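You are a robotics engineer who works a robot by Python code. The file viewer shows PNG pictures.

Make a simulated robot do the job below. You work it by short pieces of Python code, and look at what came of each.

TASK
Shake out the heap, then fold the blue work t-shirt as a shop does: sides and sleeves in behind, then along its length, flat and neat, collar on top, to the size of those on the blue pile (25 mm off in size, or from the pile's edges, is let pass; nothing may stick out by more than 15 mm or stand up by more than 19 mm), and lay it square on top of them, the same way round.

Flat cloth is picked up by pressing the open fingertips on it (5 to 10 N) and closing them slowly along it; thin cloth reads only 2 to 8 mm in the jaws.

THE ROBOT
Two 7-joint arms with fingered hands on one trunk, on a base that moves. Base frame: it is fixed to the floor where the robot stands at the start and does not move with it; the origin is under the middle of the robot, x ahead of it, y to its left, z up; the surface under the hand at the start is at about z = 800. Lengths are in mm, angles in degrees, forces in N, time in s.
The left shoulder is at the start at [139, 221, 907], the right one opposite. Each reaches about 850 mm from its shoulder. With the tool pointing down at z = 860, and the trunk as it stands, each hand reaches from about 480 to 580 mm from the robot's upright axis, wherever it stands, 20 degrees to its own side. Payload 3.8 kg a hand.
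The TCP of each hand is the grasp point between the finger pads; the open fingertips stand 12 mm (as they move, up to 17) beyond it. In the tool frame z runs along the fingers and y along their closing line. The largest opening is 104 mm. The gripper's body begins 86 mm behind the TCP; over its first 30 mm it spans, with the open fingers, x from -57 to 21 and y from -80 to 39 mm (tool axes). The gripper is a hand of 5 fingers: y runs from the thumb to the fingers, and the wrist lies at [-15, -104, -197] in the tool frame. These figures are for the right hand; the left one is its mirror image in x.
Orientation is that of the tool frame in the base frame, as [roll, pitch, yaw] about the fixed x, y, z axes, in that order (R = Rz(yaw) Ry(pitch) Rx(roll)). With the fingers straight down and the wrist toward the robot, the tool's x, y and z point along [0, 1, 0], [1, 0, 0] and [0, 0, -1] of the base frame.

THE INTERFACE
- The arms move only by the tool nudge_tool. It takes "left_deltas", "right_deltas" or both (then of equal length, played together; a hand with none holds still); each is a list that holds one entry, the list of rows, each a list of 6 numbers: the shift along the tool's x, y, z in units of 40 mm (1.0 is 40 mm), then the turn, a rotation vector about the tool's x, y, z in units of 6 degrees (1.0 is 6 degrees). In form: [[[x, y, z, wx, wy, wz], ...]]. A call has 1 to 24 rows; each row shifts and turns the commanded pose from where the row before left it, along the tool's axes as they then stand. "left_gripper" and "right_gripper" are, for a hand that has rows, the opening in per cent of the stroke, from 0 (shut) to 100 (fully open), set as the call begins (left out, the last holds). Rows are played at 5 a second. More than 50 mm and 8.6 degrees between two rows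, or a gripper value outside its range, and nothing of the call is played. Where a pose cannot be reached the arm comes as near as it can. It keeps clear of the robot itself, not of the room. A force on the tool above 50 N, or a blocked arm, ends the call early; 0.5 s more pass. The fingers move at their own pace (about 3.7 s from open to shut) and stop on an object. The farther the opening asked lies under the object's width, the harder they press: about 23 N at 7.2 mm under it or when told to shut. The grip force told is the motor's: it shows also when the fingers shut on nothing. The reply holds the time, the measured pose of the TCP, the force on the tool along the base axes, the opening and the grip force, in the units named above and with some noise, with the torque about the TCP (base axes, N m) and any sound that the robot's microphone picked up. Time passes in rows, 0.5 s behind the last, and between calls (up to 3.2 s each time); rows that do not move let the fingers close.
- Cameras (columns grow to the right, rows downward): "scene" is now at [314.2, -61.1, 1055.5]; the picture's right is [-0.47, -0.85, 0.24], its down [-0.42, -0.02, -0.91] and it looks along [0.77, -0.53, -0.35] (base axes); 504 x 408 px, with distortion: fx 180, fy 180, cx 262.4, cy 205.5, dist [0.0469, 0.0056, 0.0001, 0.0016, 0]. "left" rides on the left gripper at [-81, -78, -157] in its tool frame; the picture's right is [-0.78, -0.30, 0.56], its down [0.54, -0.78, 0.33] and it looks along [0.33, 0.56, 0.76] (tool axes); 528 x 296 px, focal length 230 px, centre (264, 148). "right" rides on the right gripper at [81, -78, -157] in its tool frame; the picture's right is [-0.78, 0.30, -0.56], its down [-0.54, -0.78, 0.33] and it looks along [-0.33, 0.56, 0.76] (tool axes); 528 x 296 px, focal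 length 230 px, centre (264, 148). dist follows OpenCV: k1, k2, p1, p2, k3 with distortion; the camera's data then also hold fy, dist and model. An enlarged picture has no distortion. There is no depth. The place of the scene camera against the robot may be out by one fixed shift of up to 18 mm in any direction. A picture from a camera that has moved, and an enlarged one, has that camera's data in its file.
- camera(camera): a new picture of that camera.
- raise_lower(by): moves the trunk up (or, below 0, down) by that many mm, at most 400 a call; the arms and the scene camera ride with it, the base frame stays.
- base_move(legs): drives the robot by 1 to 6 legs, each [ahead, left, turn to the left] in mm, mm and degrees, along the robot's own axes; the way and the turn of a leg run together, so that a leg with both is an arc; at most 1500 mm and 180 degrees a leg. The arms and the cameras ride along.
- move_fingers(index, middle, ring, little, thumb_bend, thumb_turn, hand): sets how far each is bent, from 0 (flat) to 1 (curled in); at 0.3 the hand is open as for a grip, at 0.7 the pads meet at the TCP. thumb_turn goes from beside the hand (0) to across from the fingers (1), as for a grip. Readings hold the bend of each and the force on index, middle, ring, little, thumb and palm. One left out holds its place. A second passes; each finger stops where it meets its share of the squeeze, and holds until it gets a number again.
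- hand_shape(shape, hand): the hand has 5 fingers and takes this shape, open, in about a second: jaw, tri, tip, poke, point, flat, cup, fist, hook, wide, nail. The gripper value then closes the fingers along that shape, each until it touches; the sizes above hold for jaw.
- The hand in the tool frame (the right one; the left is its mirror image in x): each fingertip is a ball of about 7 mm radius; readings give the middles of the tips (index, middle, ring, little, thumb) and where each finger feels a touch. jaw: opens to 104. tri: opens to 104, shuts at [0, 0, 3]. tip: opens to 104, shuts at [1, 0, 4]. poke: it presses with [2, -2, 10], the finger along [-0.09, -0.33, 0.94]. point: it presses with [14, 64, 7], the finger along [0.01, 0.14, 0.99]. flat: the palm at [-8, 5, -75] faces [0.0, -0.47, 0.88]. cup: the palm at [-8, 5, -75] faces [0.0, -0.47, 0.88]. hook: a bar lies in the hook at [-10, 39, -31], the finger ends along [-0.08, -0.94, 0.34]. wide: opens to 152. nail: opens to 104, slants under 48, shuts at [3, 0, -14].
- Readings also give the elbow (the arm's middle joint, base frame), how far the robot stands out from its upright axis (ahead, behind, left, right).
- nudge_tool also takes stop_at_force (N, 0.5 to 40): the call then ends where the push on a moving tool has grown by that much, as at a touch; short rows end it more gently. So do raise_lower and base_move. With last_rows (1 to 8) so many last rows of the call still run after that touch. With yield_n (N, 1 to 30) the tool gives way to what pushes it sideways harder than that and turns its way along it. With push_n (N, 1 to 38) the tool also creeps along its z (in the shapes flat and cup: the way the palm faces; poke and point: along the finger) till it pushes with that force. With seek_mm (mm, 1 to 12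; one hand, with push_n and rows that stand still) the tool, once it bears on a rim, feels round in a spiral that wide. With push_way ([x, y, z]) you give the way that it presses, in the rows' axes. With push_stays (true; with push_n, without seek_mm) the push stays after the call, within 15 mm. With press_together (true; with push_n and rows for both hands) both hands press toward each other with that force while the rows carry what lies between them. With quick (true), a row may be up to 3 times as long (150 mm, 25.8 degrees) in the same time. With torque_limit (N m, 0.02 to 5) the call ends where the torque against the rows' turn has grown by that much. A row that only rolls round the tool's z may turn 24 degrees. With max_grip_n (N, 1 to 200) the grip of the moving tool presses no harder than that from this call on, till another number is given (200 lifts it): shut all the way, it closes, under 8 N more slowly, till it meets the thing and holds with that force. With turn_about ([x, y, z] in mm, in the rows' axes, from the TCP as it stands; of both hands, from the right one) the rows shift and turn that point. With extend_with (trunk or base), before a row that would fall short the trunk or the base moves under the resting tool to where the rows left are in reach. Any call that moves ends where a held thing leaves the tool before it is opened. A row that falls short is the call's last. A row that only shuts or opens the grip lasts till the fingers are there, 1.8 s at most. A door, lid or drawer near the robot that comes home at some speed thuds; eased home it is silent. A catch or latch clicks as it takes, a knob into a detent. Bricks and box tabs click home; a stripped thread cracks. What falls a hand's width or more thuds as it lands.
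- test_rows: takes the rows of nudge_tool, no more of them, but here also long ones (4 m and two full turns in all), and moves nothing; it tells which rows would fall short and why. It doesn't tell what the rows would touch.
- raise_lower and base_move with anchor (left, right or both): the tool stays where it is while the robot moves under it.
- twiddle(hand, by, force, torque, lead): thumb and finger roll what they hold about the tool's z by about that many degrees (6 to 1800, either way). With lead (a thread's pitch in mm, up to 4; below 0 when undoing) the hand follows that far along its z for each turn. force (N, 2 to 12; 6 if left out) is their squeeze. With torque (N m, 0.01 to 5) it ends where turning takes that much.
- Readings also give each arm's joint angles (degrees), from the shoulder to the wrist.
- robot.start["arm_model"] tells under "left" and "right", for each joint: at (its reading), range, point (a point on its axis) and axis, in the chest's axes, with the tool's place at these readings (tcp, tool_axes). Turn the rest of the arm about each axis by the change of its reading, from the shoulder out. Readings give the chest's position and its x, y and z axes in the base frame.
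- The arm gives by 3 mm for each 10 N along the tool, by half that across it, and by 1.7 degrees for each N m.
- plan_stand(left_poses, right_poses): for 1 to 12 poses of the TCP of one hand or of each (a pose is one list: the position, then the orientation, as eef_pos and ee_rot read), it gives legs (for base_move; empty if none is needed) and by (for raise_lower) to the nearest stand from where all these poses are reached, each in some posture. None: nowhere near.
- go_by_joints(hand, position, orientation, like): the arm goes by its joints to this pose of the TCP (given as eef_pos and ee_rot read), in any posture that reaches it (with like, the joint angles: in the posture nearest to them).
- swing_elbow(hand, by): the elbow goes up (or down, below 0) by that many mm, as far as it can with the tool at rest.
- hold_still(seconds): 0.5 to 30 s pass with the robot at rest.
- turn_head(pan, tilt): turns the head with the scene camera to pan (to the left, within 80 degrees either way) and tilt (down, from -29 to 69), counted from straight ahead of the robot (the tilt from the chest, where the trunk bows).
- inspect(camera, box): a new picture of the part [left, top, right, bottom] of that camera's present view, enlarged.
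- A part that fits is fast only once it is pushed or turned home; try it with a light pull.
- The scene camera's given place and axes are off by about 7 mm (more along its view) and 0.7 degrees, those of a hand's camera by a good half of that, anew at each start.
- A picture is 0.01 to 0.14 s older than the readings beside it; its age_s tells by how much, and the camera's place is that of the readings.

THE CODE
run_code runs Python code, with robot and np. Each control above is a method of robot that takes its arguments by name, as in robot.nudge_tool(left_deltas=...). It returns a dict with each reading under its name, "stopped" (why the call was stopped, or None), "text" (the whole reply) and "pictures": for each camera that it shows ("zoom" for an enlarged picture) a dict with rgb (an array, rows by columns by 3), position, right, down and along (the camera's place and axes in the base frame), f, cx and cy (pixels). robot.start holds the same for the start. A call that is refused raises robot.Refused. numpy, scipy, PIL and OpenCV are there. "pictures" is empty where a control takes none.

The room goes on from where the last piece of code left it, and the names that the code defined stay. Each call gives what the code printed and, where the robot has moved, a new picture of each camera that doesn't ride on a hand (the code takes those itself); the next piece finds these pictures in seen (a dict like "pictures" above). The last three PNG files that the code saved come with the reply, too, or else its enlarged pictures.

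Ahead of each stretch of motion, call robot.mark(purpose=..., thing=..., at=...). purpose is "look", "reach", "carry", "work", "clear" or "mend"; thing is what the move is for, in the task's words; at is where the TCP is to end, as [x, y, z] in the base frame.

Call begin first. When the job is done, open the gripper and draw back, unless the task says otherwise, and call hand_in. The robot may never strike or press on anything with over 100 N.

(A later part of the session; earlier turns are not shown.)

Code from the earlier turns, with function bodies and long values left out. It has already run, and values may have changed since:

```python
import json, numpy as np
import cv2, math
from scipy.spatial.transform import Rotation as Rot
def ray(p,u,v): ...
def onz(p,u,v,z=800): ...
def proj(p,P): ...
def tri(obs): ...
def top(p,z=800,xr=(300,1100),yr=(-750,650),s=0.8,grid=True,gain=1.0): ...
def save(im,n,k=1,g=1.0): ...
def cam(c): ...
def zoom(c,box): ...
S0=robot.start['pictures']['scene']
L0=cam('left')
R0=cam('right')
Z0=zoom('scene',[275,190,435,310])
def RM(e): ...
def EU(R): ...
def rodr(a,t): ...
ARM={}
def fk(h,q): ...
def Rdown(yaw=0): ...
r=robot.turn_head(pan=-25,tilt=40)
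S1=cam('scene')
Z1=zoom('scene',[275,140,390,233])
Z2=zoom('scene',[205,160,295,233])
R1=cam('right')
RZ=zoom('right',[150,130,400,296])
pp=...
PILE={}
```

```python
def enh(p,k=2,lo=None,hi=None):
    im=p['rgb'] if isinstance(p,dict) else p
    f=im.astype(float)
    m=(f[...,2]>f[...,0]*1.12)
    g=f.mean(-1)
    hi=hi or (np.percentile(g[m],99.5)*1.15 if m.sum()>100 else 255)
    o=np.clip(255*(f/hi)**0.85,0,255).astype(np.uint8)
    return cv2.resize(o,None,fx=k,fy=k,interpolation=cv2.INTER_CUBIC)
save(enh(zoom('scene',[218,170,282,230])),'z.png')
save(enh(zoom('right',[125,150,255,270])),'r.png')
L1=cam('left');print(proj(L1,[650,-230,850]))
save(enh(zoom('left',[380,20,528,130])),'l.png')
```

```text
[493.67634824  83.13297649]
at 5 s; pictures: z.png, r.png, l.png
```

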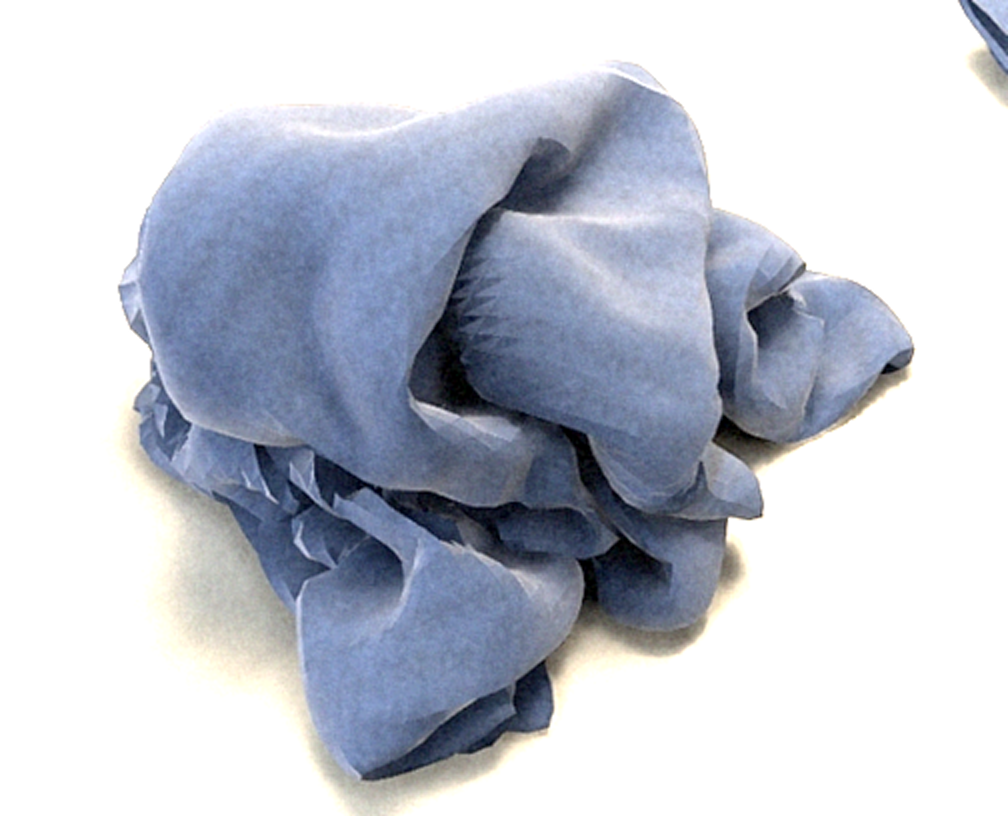

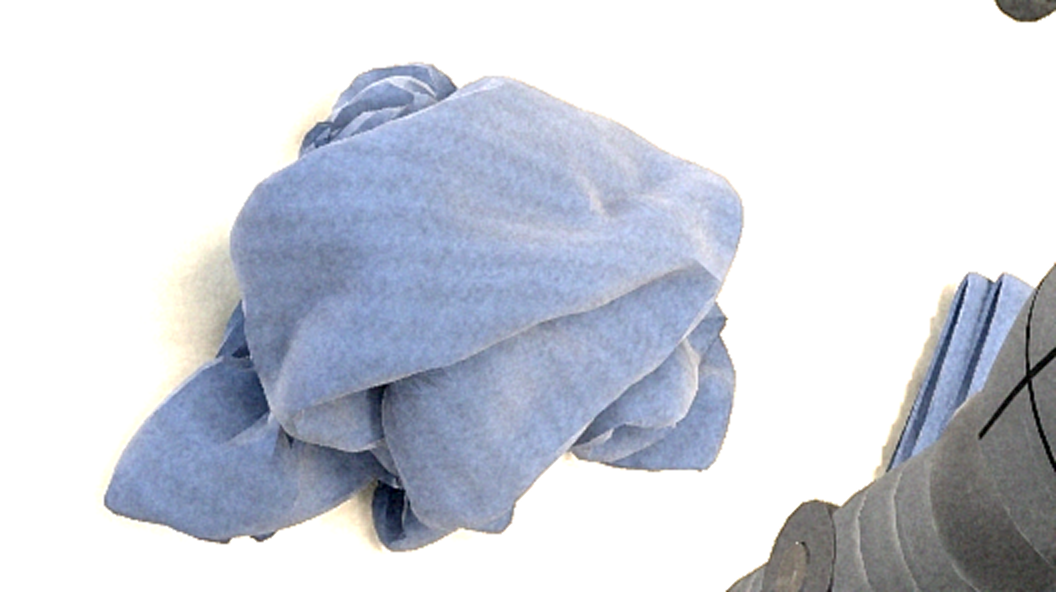

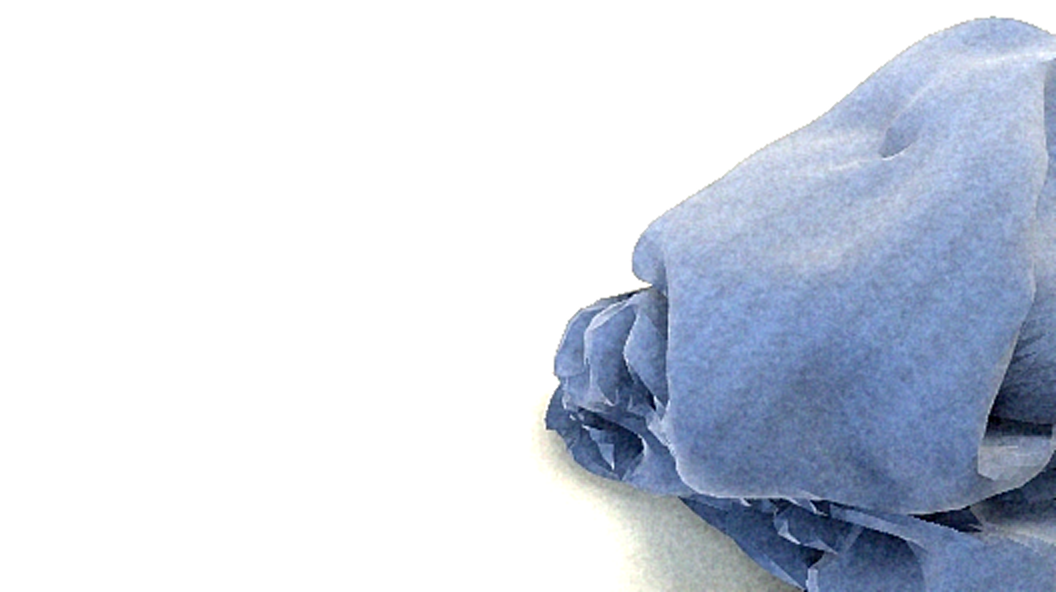

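```python
TH=math.radians(-19.0)
TB=np.array([[math.cos(TH),-math.sin(TH),0],[math.sin(TH),math.cos(TH),0],[0,0,1]]) # table->base
def b2t(p): return np.asarray(p,float)@TB
def t2b(p): return TB@np.asarray(p,float)
def camT(p):
    q=dict(p)
    for k in('position','right','down','along'): q[k]=b2t(p[k])
    return q
def cam(c): return camT(robot.camera(camera=c)['pictures'][c])
def zoom(c,box): return camT(robot.inspect(camera=c,box=[int(b) for b in box])['pictures']['zoom'])
ST=dict(r0:=robot.start); ST.update({'left_eef_pos':[499.9,134.1,1277.5],'left_ee_rot':[180,0.1,90],'right_eef_pos':[602.8,-223.2,1207.9],'right_ee_rot':[-179.5,0.4,89.8],'chest position':[-5.2,-0.2,1205.9],'chest axes':[[0.9963,0,-0.0857],[0,1,0],[0.0857,0,0.9963]],'left_joint angles':[105.0,35.9,-55.2,96.6,69.5,-109.3,50.4],'right_joint angles':[90.3,36.6,-46.6,81.8,55.4,-99.1,29.8]})
def upd(r):
    for k,v in r.items():
        if k!='pictures': ST[k]=v
    return r
def pose(h): return b2t(ST[h+'_eef_pos']), TB.T@RM(ST[h+'_ee_rot'])
def Rz(a): return Rot.from_euler('z',a,degrees=True).as_matrix()
def Ry(a): return Rot.from_euler('y',a,degrees=True).as_matrix()
def Rx(a): return Rot.from_euler('x',a,degrees=True).as_matrix()
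D0=np.array([[0,1,0],[1,0,0],[0,0,-1.]]).T
def ori(yaw=0,tilt=0,roll=0,spin=0):
    # tilt: fingers swing forward; roll about the forward axis; spin about tool z
    return Rz(yaw)@Rx(roll)@Ry(-tilt)@D0@Rz(spin)
def base():
    x,y,hd=ST['robot x, y, heading']; p=b2t([x,y,0]); return np.array([p[0],p[1],hd-math.degrees(TH)])
def show():
    s='t=%.1f stop=%s base=%s trunk=%s\n'%(ST['time_s'],ST['stopped'],base().round(1),ST['trunk travel left (down, up)'])
    for h in('left','right'):
        p,R=pose(h)
        s+=' %s p=%s z=%s y=%s F=%s open=%.1f grip=%.1f ff=%s q=%s\n'%(h[0],p.round(1),R[:,2].round(2),R[:,1].round(2),b2t(ST[h+'_contact_force']).round(1),ST[h+'_opening'],ST[h+'_gripper_force'],ST[h+'_finger forces'],np.round(ST[h+'_joint angles']).astype(int).tolist())
    extra=[l for l in ST['text'].split('\n') if l.split(':')[0] not in ST]
    print(s+(' | '.join(extra)))
def mark(purpose,thing,at): robot.mark(purpose=purpose,thing=thing,at=[float(x) for x in t2b(at).round()])
from scipy.spatial.transform import Slerp
from scipy.interpolate import PchipInterpolator
def rows_of(ps,p0,R0):
    out=[]
    for p,R in ps:
        out.append([float(x) for x in np.r_[R0.T@(p-p0)/40,np.degrees(Rot.from_matrix(R0.T@R).as_rotvec())/6]]);p0,R0=p,R
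    return out
def dense(h,wps,step,ang,start=None):
    p0,R0=start or pose(h);P=[p0];Rs=[R0]
    for w in wps:
        if isinstance(w,tuple): P.append(np.array(w[0],float));Rs.append(w[1] if w[1] is not None else Rs[-1])
        else: P.append(np.array(w,float));Rs.append(Rs[-1])
    d=[max(np.linalg.norm(P[i+1]-P[i])/step,np.degrees(Rot.from_matrix(Rs[i].T@Rs[i+1]).magnitude())/ang,1e-3) for i in range(len(P)-1)]
    return np.array(P),Rs,np.array(d)
def plan(left=None,right=None,step=40,ang=7,n=None,ease=True,smooth=True,start={}):
    W={h:w for h,w in(('left',left),('right',right)) if w is not None}
    Dn={h:dense(h,w,step,ang,start.get(h)) for h,w in W.items()}
    same=len({len(v[2]) for v in Dn.values()})==1
    dd=np.max([v[2] for v in Dn.values()],0) if same else None
    tot=dd.sum() if same else max(v[2].sum() for v in Dn.values())
    N=n or max(1,int(math.ceil(tot+(1.0 if ease and tot>1.5 else 0))))
    while True:
        v=np.ones(N)
        if ease and N>=3: v[0]=.55;v[-1]=.45
        s=np.cumsum(v)/v.sum();s[-1]=1;out={};ok=True
        for h,(P,Rs,d) in Dn.items():
            k=np.r_[0,np.cumsum(dd if same else d)];k/=k[-1]
            pp=PchipInterpolator(k,P)(s) if smooth and len(P)>2 else np.array([np.interp(s,k,P[:,i]) for i in range(3)]).T
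            RR=Slerp(k,Rot.from_matrix(np.array(Rs)))(np.clip(s,0,1)).as_matrix()
            ps=list(zip(pp,RR));rw=np.array(rows_of(ps,P[0],Rs[0]))
            if np.linalg.norm(rw[:,:3],axis=1).max()>49/40 or np.linalg.norm(rw[:,3:],axis=1).max()>8.4/6: ok=False
            out[h]=ps
        if ok: return out
        N+=1
def play(pl,lg=None,rg=None,hold=0,**kw):
    RW={h:rows_of(ps,*pose(h))+[[0.]*6]*hold for h,ps in pl.items()}
    N=len(next(iter(RW.values())));k=int(math.ceil(N/24));m=int(math.ceil(N/k))
    for i in range(0,N,m):
        a={h+'_deltas':[rw[i:i+m]] for h,rw in RW.items()}
        if i==0:
            if lg is not None:a['left_gripper']=lg
            if rg is not None:a['right_gripper']=rg
        r=upd(robot.nudge_tool(**a,**kw))
        if r['stopped']: break
    return r
def test(pl):
    RW={h:rows_of(ps,*pose(h)) for h,ps in pl.items()}
    N=len(next(iter(RW.values())))
    if N>24:
        idx=np.unique(np.linspace(0,N-1,24).round().astype(int));RW={h:rows_of([ps[i] for i in idx],*pose(h)) for h,ps in pl.items()}
    t=robot.test_rows(**{h+'_deltas':[rw] for h,rw in RW.items()})['text']
    t=' '.join(l for l in t.split('\n') if 'fingertips at' not in l)
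    return N,t
def go(left=None,right=None,step=40,ang=7,n=None,ease=True,smooth=True,check=True,**kw):
    pl=plan(left,right,step,ang,n,ease,smooth)
    if check:
        N,t=test(pl)
        if 'every row is in reach' not in t or 'fall short' in t: raise Exception(t)
    return play(pl,**kw)
def drive(X,Y,H,**kw):
    b=base();d=Rz(-b[2])@np.array([X-b[0],Y-b[1],0]);a=H-b[2]
    # a leg with a turn is an arc: solve for the body-frame way
    t=math.radians(a)
    if abs(t)>1e-3:
        M=np.array([[math.sin(t),-(1-math.cos(t))],[1-math.cos(t),math.sin(t)]])/t; d[:2]=np.linalg.solve(M,d[:2])
    return upd(robot.base_move(legs=[[float(d[0]),float(d[1]),float(a)]],**kw))
def chest(): return b2t(ST['chest position']), TB.T@np.array(ST['chest axes']).T
def ik(h,p,R,ch=None,q0=None,it=150):
    c,C=ch or chest();pt=C.T@(np.asarray(p,float)-c);Rt=C.T@R
    q=np.array(q0 if q0 is not None else ST[h+'_joint angles'],float);rg=ARM[h]['rng'];mid=rg.mean(1);half=(rg[:,1]-rg[:,0])/2
    for i in range(it):
        pp,RR,P,A=fk(h,q);e=np.r_[pt-pp,200*Rot.from_matrix(Rt@RR.T).as_rotvec()]
        J=np.vstack([np.cross(A,pp-P).T,200*A.T]);Ji=J.T@np.linalg.inv(J@J.T+100*np.eye(6))
        g=-((q-mid)/half)**7*0.15*(i<it-25)
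        dq=Ji@e+(np.eye(7)-Ji@J)@g;dq*=min(1,0.25/np.abs(dq).max())
        q=np.clip(q+np.degrees(dq),rg[:,0]+1,rg[:,1]-1)
    pp,RR,P,A=fk(h,q)
    return q,float(np.linalg.norm(pt-pp)),float(np.degrees(Rot.from_matrix(Rt@RR.T).magnitude())),c+P@C.T
S0,S1,Z0,Z1,Z2,R0,L0=[camT(x) for x in(S0,S1,Z0,Z1,Z2,R0,L0)];R1=camT(R1)
PILE={k:b2t(v) for k,v in PILE.items()};print({k:v.round().tolist() for k,v in PILE.items()})
print('tip',tri([(Z2,388/2,752/2),(R0,226/2,510/2)]))
print('tip2',tri([(Z2,540/2,708/2),(R0,335/2,532/2)]))
print('root',tri([(Z2,338/2,595/2),(R0,303/2,405/2)]))
for z in (810,830): print(onz(Z2,430/2,660/2,z),onz(R0,295/2,480/2,z))
def chest_at(X,Y,H,up=429):
    # rough trunk model
    z=np.interp(up,[0,250,429],[924.6,1205.9,1385]);x=np.interp(up,[0,250,429],[103,-5,-5]);b=np.interp(up,[0,250,429],[27.3,4.9,0])
    return np.array([X,Y,0])+Rz(H)@np.array([x,0,z]),Rz(H)@Ry(b)
for z in(1600,1700,1750,1800,1850):
  for o in [(20,45,0),(20,70,0),(20,90,0),(20,90,60),(20,90,90),(20,110,0)]:
    q,e,a,P=ik('right',[520,-120,z],ori(*o),chest_at(0,0,0),it=80);print(z,o,round(e),round(a),q.round())
```

```text
{'FL': [900.0, -212.0, 841.0], 'FR': [964.0, -474.0, 844.0], 'NR': [667.0, -554.0, 843.0], 'CR': [617.0, -505.0, 830.0], 'CL': [576.0, -361.0, 833.0], 'NL': [611.0, -294.0, 833.0], 'bCL': [574.0, -360.0, 792.0], 'bCR': [609.0, -501.0, 791.0], 'barL': [776.0, -272.0, 847.0], 'barR': [830.0, -478.0, 849.0]}
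tip (array([546.86736744,  20.45326684, 815.46709773]), [0.6261933587629648, 0.6261933587629906])
tip2 (array([573.74587801, -31.16110161, 801.72933242]), [2.1852473898896325, 2.185247389889698])
root (array([603.45173137,  35.6386365 , 829.21455024]), [0.46241655954342975, 0.4624165595434168])
[589.46465775   6.76770028 810.        ] [577.73248085   5.89055782 810.        ]
[571.83755295   6.52572577 830.        ] [575.49692116   8.01173789 830.        ]
1600 (20, 45, 0) 0 0 [ 93.  45. -41. 110.  56. -75.  37.]
1600 (20, 70, 0) 0 0 [ 71.  50. -32. 126.  27. -54.  50.]
1600 (20, 90, 0) 0 0 [ 52.  44. -26. 128.  -9. -37.  65.]
1600 (20, 90, 60) 0 0 [ 64.  25. -35. 127. -18. -88. 105.]
1600 (20, 90, 90) 0 0 [  67.    8.  -28.  121.  -20. -105.  115.]
1600 (20, 110, 0) 0 0 [ 36.  17. -15. 122. -58. -12.  84.]
1700 (20, 45, 0) 0 0 [110.  36. -44.  91.  61. -79.  30.]
1700 (20, 70, 0) 0 0 [ 89.  41. -33. 111.  37. -60.  40.]
1700 (20, 90, 0) 0 0 [ 73.  40. -30. 118.   8. -42.  54.]
1700 (20, 90, 60) 0 0 [ 85.  25. -37. 115.  -5. -91. 105.]
1700 (20, 90, 90) 0 0 [  93.   17.  -36.  106.    2. -109.  126.]
1700 (20, 110, 0) 0 0 [ 57.  25. -21. 115. -32. -23.  70.]
1750 (20, 45, 0) 0 0 [118.  30. -44.  78.  62. -80.  25.]
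1750 (20, 70, 0) 0 0 [ 97.  36. -34. 102.  41. -62.  36.]
1750 (20, 90, 0) 0 0 [ 83.  37. -31. 111.  15. -44.  49.]
1750 (20, 90, 60) 0 0 [ 95.  24. -39. 106.   0. -90. 104.]
1750 (20, 90, 90) 0 0 [ 104.   18.  -39.   96.    9. -106.  127.]
1750 (20, 110, 0) 0 0 [ 67.  25. -23. 110. -24. -25.  65.]
1800 (20, 45, 0) 0 0 [125.  22. -43.  62.  61. -81.  18.]
1800 (20, 70, 0) 0 0 [106.  31. -35.  91.  43. -63.  30.]
1800 (20, 90, 0) 0 0 [ 91.  33. -32. 102.  20. -44.  44.]
1800 (20, 90, 60) 0 0 [104.  22. -40.  97.   4. -88. 103.]
1800 (20, 90, 90) 0 0 [ 113.   15.  -41.   85.   12. -103.  126.]
1800 (20, 110, 0) 0 0 [ 77.  24. -25. 103. -16. -26.  61.]
1850 (20, 45, 0) 0 0 [136.  12. -39.  39.  57. -80.   7.]
1850 (20, 70, 0) 0 0 [114.  25. -35.  78.  45. -63.  25.]
1850 (20, 90, 0) 0 0 [100.  29. -33.  92.  25. -44.  39.]
1850 (20, 90, 60) 0 0 [112.  18. -41.  85.   7. -85. 100.]
1850 (20, 90, 90) 0 0 [121.  11. -41.  71.  14. -99. 122.]
1850 (20, 110, 0) 0 0 [ 86.  22. -26.  95. -10. -26.  56.]
at 5 s; pictures: none, as the robot has not moved
```

```python
mark('reach','heap (blue work t-shirt)',[566,0,880])
drive(30,170,0);show()
go(right=[([566,0,880],ori(80))],rg=82);show()
upd(robot.turn_head(pan=-5,tilt=40))
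R2=cam('right');save(R2,'r.png',2,1.5)
S2=cam('scene');uv=proj(S2,[566,0,840]);save(zoom('scene',[uv[0]-60,uv[1]-50,uv[0]+60,uv[1]+45]),'z.png',2,1.5)
```

```text
t=7.3 stop=None base=[2.860e+01 1.741e+02 1.000e-01] trunk=[-277.0, 179.0]
 l p=[ 527.7  307.8 1277.5] z=[-0. -0. -1.] y=[ 1. -0.  0.] F=[-0.4 -0.3  0.6] open=103.7 grip=0.0 ff=[0.0, 0.0, 0.1, 0.0, 0.0, 0.0] q=[105, 36, -55, 97, 70, -109, 50]
 r p=[ 630.7  -49.7 1207.9] z=[-0.01 -0.01 -1.  ] y=[ 1.   -0.   -0.01] F=[0.1 0.1 0. ] open=103.7 grip=0.0 ff=[0.0, 0.0, 0.0, 0.0, 0.0, 0.1] q=[90, 37, -47, 82, 55, -99, 30]

t=10.6 stop=None base=[2.850e+01 1.738e+02 1.000e-01] trunk=[-277.0, 179.0]
 l p=[ 527.4  307.2 1277.7] z=[-0. -0. -1.] y=[ 1. -0.  0.] F=[-0.3 -0.4  0.5] open=103.7 grip=0.1 ff=[0.1, 0.0, 0.0, 0.0, 0.0, 0.0] q=[105, 36, -55, 97, 70, -109, 50]
 r p=[5.660e+02 4.000e-01 8.807e+02] z=[ 0.  0. -1.] y=[0.17 0.98 0.  ] F=[0.5 0.2 0. ] open=84.7 grip=0.0 ff=[0.0, 0.0, 0.0, 0.1, 0.1, 0.0] q=[53, 40, -46, 78, 88, -75, -58]
at 12 s; pictures: scene, r.png, z.png
```

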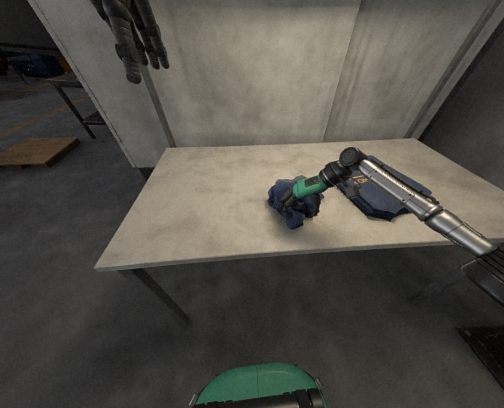

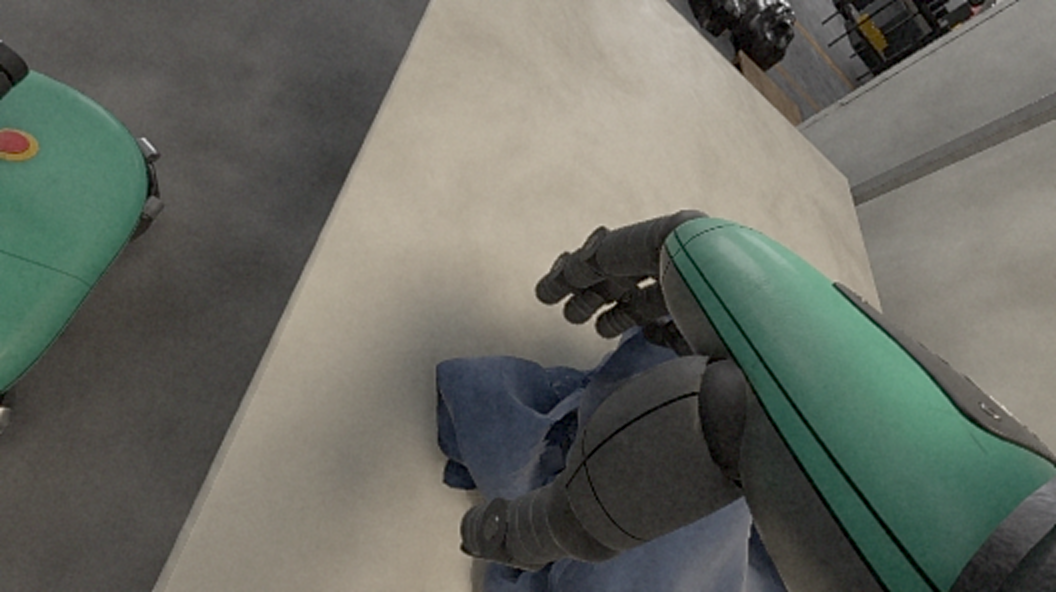

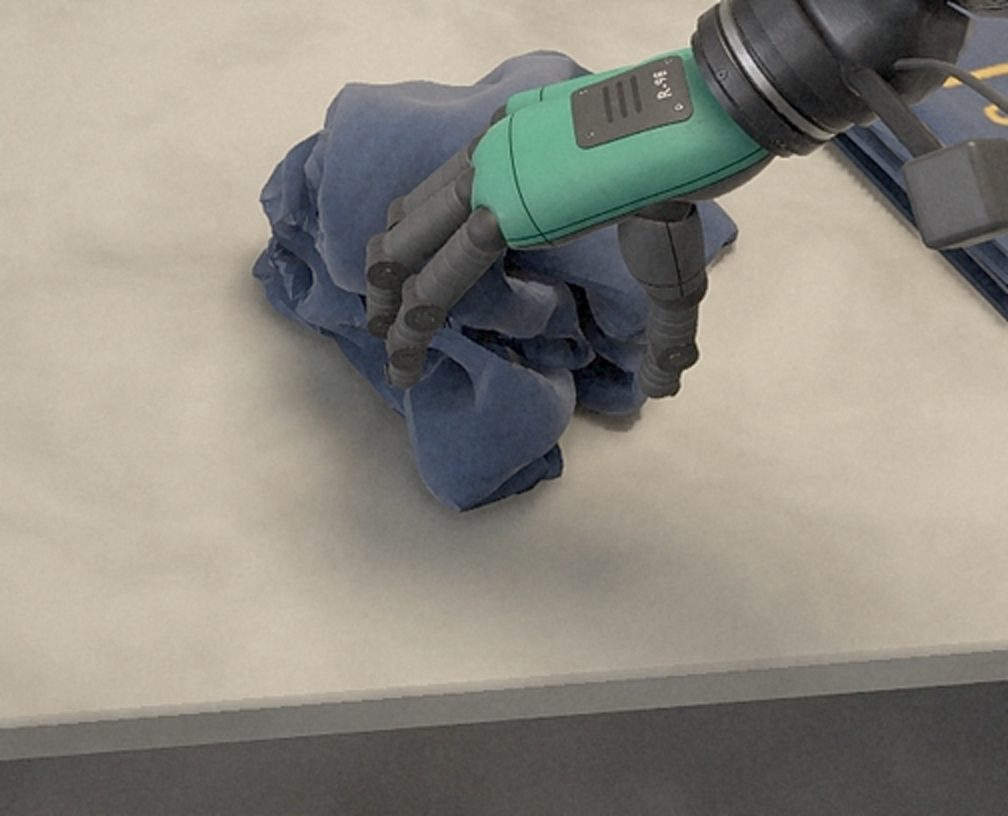

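```python
np.set_printoptions(suppress=True,linewidth=200)
print(tri([(R2,437/2,364/2),(Z2,388/2,752/2),(R0,226/2,510/2)]), onz(R2,450/2,482/2,802))
mark('reach','heap (blue work t-shirt)',[566,0,812])
go(right=[([565,0,830],None)]);
go(right=[([565,0,795],None)],step=5,ease=False,stop_at_force=4);show()
```

```text
(array([548.30896157,  19.86870968, 813.94981412]), [1.942644407863614, 1.295658098163857, 1.3506983403337733]) [577.71656929 -34.34988522 802.        ]
t=14.8 stop=stopped in row 7 (right hand): the force on the tool changed by as much as was asked; the commanded pose now lies on the row's line, as far along as the tool got base=[ 28.5 173.8   0.1] trunk=[-278.0, 178.0]
 l p=[ 527.3  307.3 1277.6] z=[-0. -0. -1.] y=[ 1. -0.  0.] F=[-0.2 -0.7  0.5] open=103.7 grip=0.0 ff=[0.0, 0.0, 0.1, 0.0, 0.1, 0.1] q=[105, 36, -55, 97, 70, -109, 50]
 r p=[565.8   0.2 804.7] z=[ 0.  0. -1.] y=[0.17 0.99 0.01] F=[-0.2  0.3  1. ] open=84.7 grip=0.2 ff=[0.1, 0.7, 0.1, 0.0, 0.3, 0.0] q=[49, 36, -48, 70, 87, -69, -66]
at 15 s; pictures: scene
```

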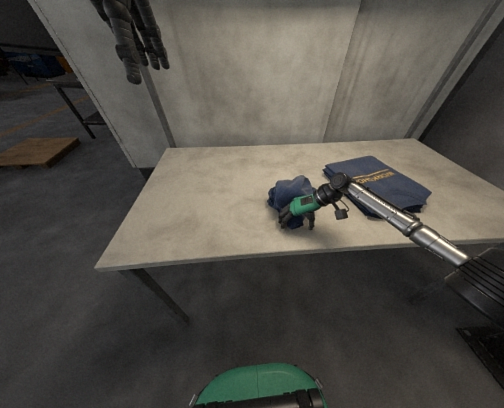

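```python
print(ST['right_fingertips'])
TZ=791
def still(h,n,**kw):
    hs=[h] if isinstance(h,str) else h
    return upd(robot.nudge_tool(**{k+'_deltas':[[[0.]*6]*n] for k in hs},**kw))
still('right',15,right_gripper=0,push_n=5);show();print(ST['right_fingertips'])
save(cam('right'),'r.png',2,1.5)
S2=cam('scene');uv=proj(S2,[566,0,840]);save(zoom('scene',[uv[0]-60,uv[1]-50,uv[0]+60,uv[1]+45]),'z.png',2,1.5)
```

```text
[[5.9, 49.9, 4.1], [-11.5, 50.4, 4.2], [-27.0, 49.9, -0.2], [-41.6, 49.4, -15.1], [0.9, -50.1, 3.0]]
t=22.6 stop=None base=[ 28.5 173.8   0.1] trunk=[-278.0, 178.0]
 l p=[ 526.9  307.5 1277.9] z=[-0. -0. -1.] y=[ 1. -0.  0.] F=[-0.2 -0.3  0.6] open=103.7 grip=0.2 ff=[0.0, 0.1, 0.0, 0.1, 0.0, 0.1] q=[105, 36, -55, 97, 70, -109, 50]
 r p=[565.1   0.7 805.7] z=[ 0.    0.01 -1.  ] y=[0.17 0.98 0.01] F=[-0.4  0.9  4.8] open=0.0 grip=22.8 ff=[0.1, 0.1, 0.0, 0.0, 0.0, 0.0] q=[49, 36, -48, 70, 87, -69, -66]

[[5.8, 4.0, 3.8], [-12.1, -2.5, 2.9], [-26.7, 0.1, 0.4], [-42.3, 38.8, -11.6], [-2.1, -0.3, 1.0]]
at 23 s; pictures: scene, r.png, z.png
```

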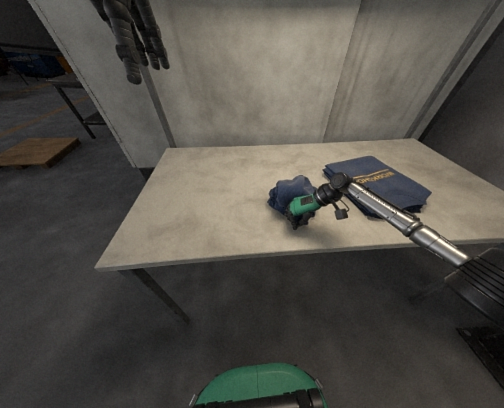

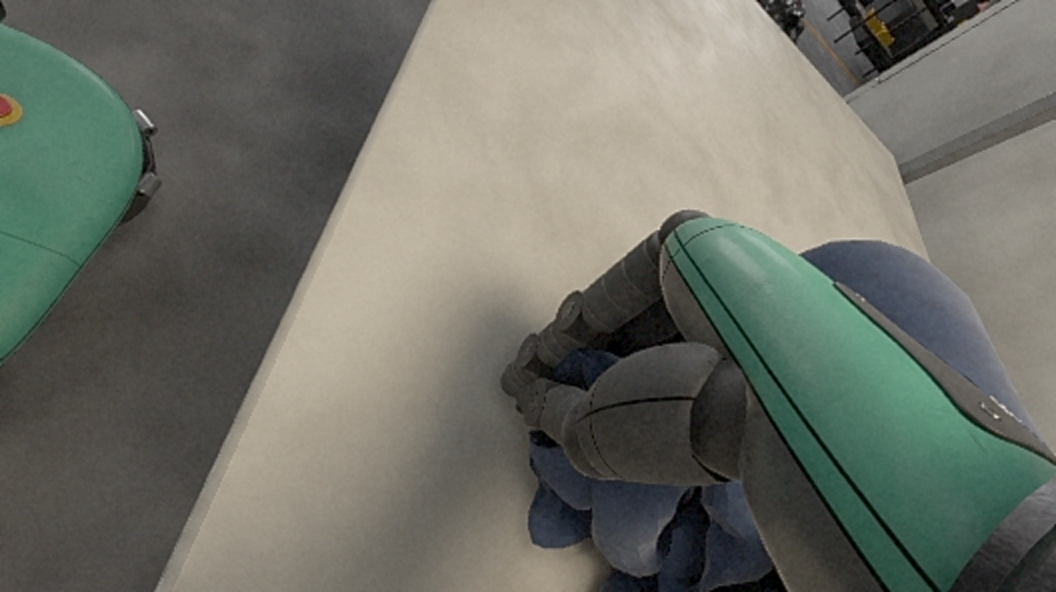

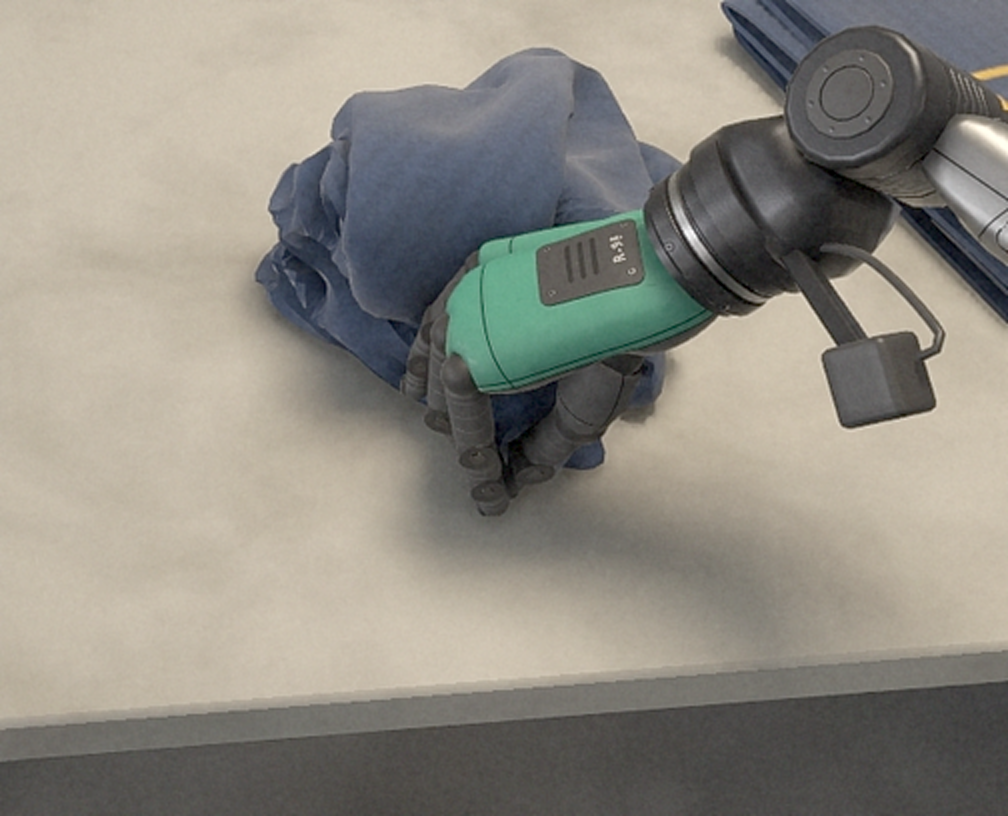

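```python
mark('carry','heap (blue work t-shirt)',[565,20,900])
go(right=[([565,10,880],None)],step=25);show();print(ST['right_fingertips'])
save(cam('right'),'r.png',2,1.5)
S2=cam('scene');uv=proj(S2,[566,0,860]);save(zoom('scene',[uv[0]-60,uv[1]-50,uv[0]+60,uv[1]+45]),'z.png',2,1.5)
```

```text
t=24.2 stop=None base=[ 28.5 173.8   0.1] trunk=[-278.0, 179.0]
 l p=[ 527.6  307.1 1277.6] z=[ 0. -0. -1.] y=[ 1. -0.  0.] F=[-0.3 -0.2  0.8] open=103.7 grip=0.0 ff=[0.0, 0.0, 0.0, 0.0, 0.0, 0.1] q=[105, 36, -55, 97, 70, -109, 50]
 r p=[564.8   9.7 876.8] z=[ 0.  0. -1.] y=[0.17 0.98 0.  ] F=[ 0.   0.  -0.9] open=0.0 grip=23.1 ff=[0.0, 0.0, 0.0, 0.0, 0.1, 0.1] q=[53, 39, -46, 79, 87, -74, -57]

[[5.8, 4.0, 3.8], [-12.1, -2.5, 2.9], [-26.7, 0.1, 0.4], [-42.3, 38.8, -11.6], [-1.6, 0.9, 1.0]]
at 25 s; pictures: scene, r.png, z.png
```

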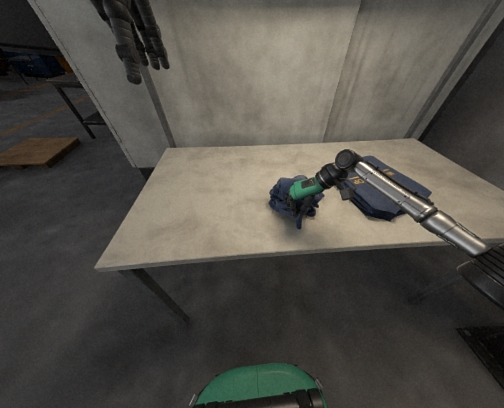

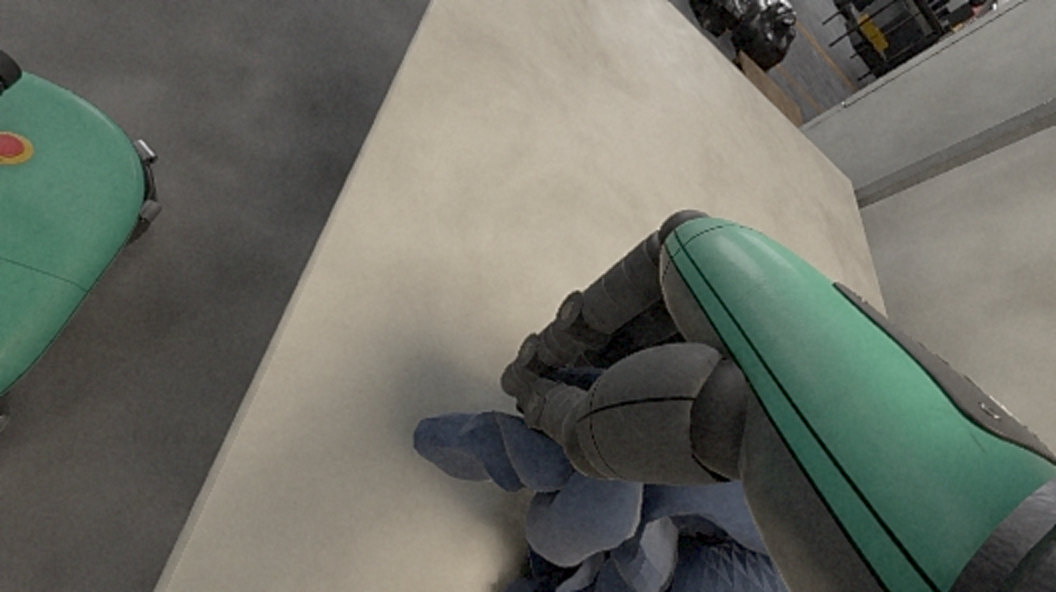

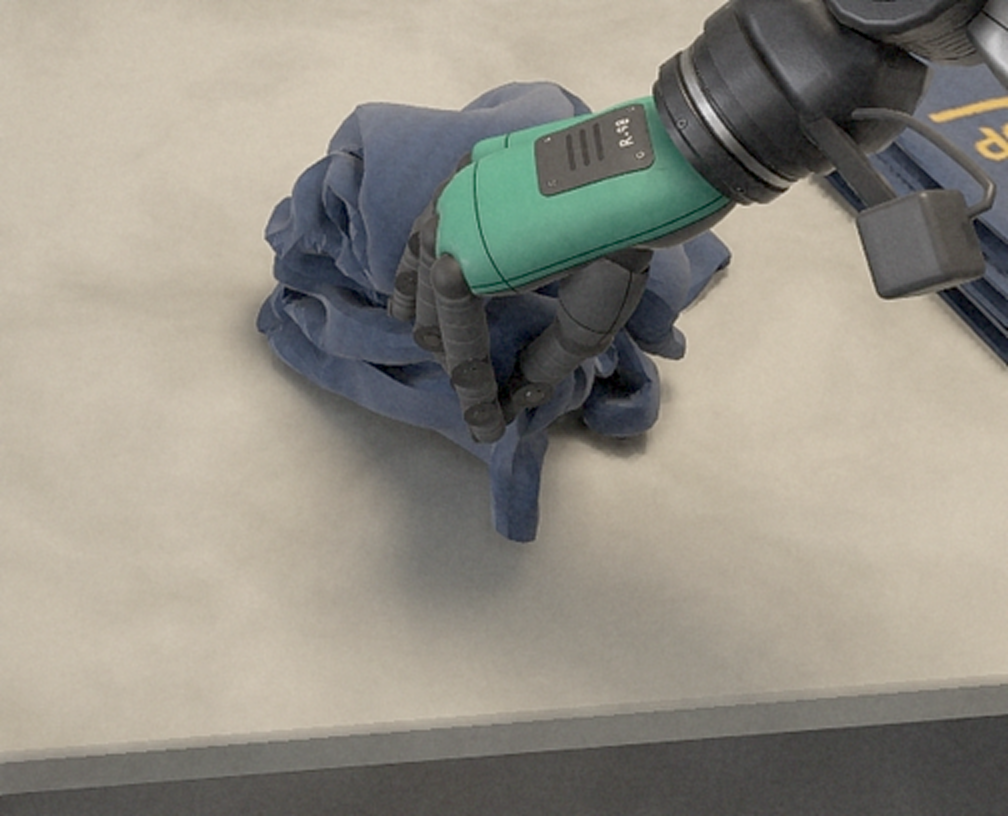

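```python
mark('carry','heap (blue work t-shirt)',[600,100,1250])
go(right=[([585,40,1050],ori(65,10)),([600,90,1250],ori(50,25))],step=30);show()
save(cam('right'),'r.png',2,1.5)
S2=cam('scene');save(S2,'s.png',2,1.5)
```

```text
t=28.5 stop=None base=[ 28.5 173.8   0.1] trunk=[-278.0, 179.0]
 l p=[ 527.8  307.2 1277.6] z=[ 0. -0. -1.] y=[ 1. -0.  0.] F=[-0.3 -0.2  0.1] open=103.7 grip=0.2 ff=[0.1, 0.0, 0.1, 0.0, 0.0, 0.0] q=[105, 36, -55, 97, 70, -109, 50]
 r p=[ 600.3   91.4 1249.4] z=[ 0.28  0.32 -0.91] y=[0.58 0.69 0.42] F=[ 0.1 -0.1 -1.4] open=0.0 grip=23.1 ff=[0.0, 0.0, 0.0, 0.1, 0.0, 0.0] q=[79, 36, -36, 93, 80, -72, -4]
at 29 s; pictures: scene, r.png, s.png
```

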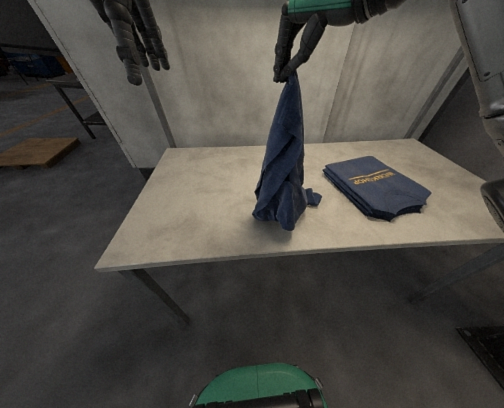

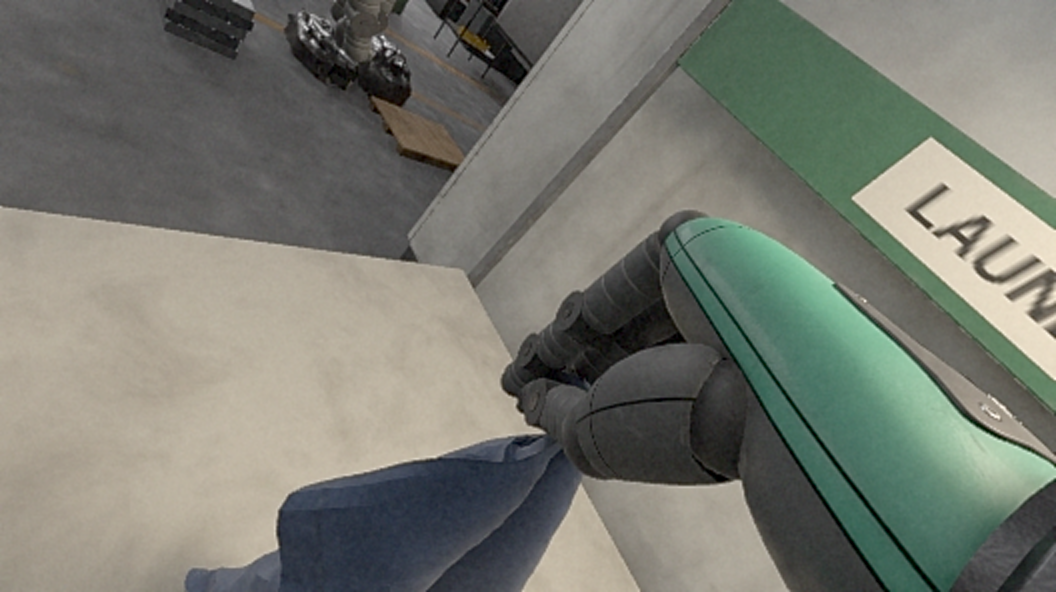

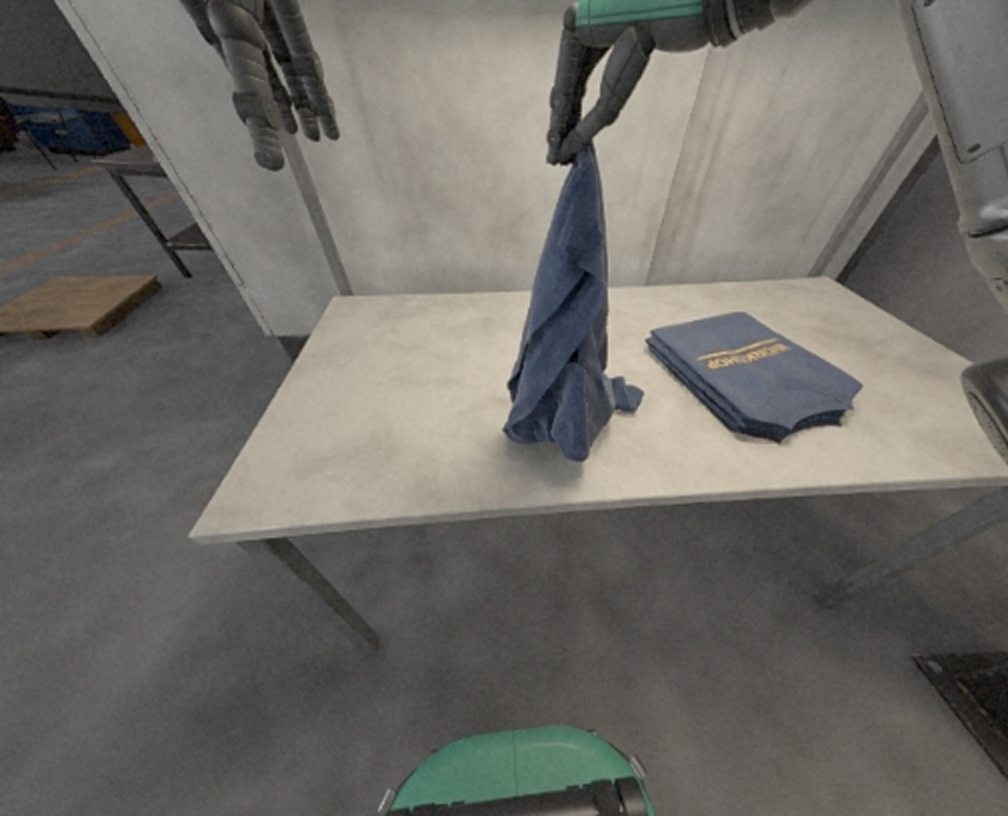

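```python
mark('carry','blue work t-shirt',[600,130,1700])
upd(robot.raise_lower(by=175))
go(right=[([600,130,1700],ori(40,45))],step=35);show()
upd(robot.turn_head(pan=0,tilt=22))
S2=cam('scene');save(S2,'s.png',2,1.5)
save(enh(zoom('scene',[150,20,390,380])),'z.png')
```

```text
t=35.0 stop=None base=[ 28.5 173.8   0.1] trunk=[-453.0, 4.0]
 l p=[ 527.2  307.2 1453.3] z=[-0. -0. -1.] y=[ 1. -0.  0.] F=[-0.2 -0.2  0.3] open=103.7 grip=0.1 ff=[0.0, 0.0, 0.0, 0.1, 0.0, 0.0] q=[90, 27, -42, 92, 55, -115, 43]
 r p=[ 599.5  129.8 1701.3] z=[ 0.54  0.46 -0.71] y=[0.54 0.46 0.71] F=[-0.   0.3 -0.7] open=0.0 grip=3.2 ff=[0.1, 0.0, 0.0, 0.1, 0.0, 0.0] q=[104, 13, -26, 62, 62, -72, 0]
at 36 s; pictures: scene, s.png, z.png
```

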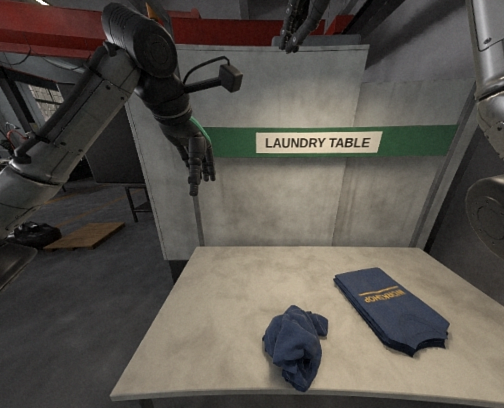

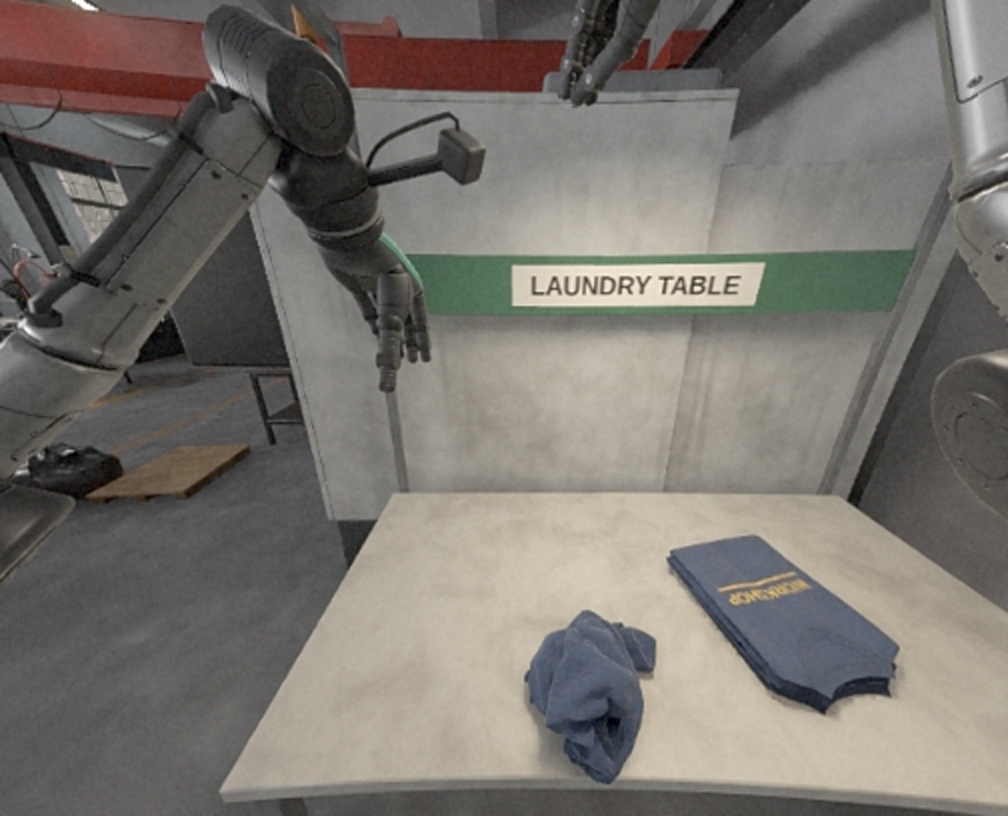

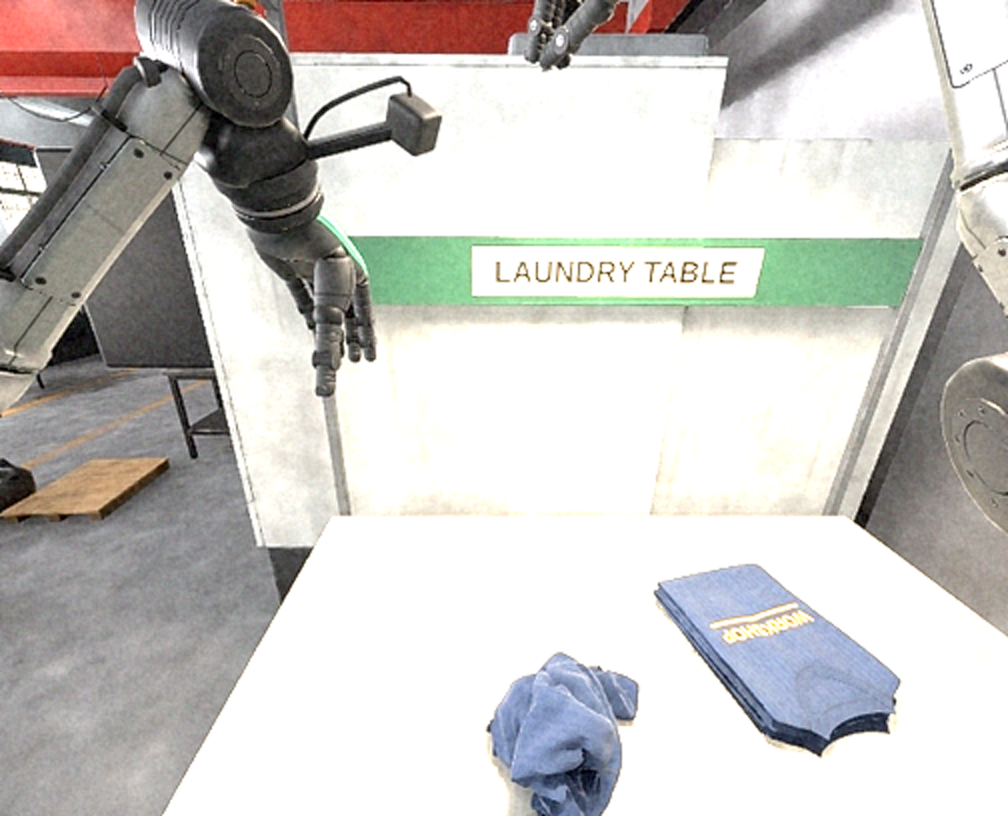

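```python
_upd=upd
def upd(r):
    if r.get('stopped'): print('STOP:',r['stopped'])
    return _upd(r)
Z3=zoom('scene',[245,295,345,400]);save(enh(Z3),'z.png')
L2=cam('left');print(proj(L2,[600,80,840]))
uv=proj(L2,[600,80,840]);LZ=zoom('left',[uv[0]-75,uv[1]-60,min(528,uv[0]+75),uv[1]+60]);save(enh(LZ),'l.png')
save(top([Z3],z=810,xr=(450,850),yr=(-150,300),s=2,gain=1.8),'t.png')
```

```text
[447.4364671  170.39232605]
at 36 s; pictures: z.png, l.png, t.png
```

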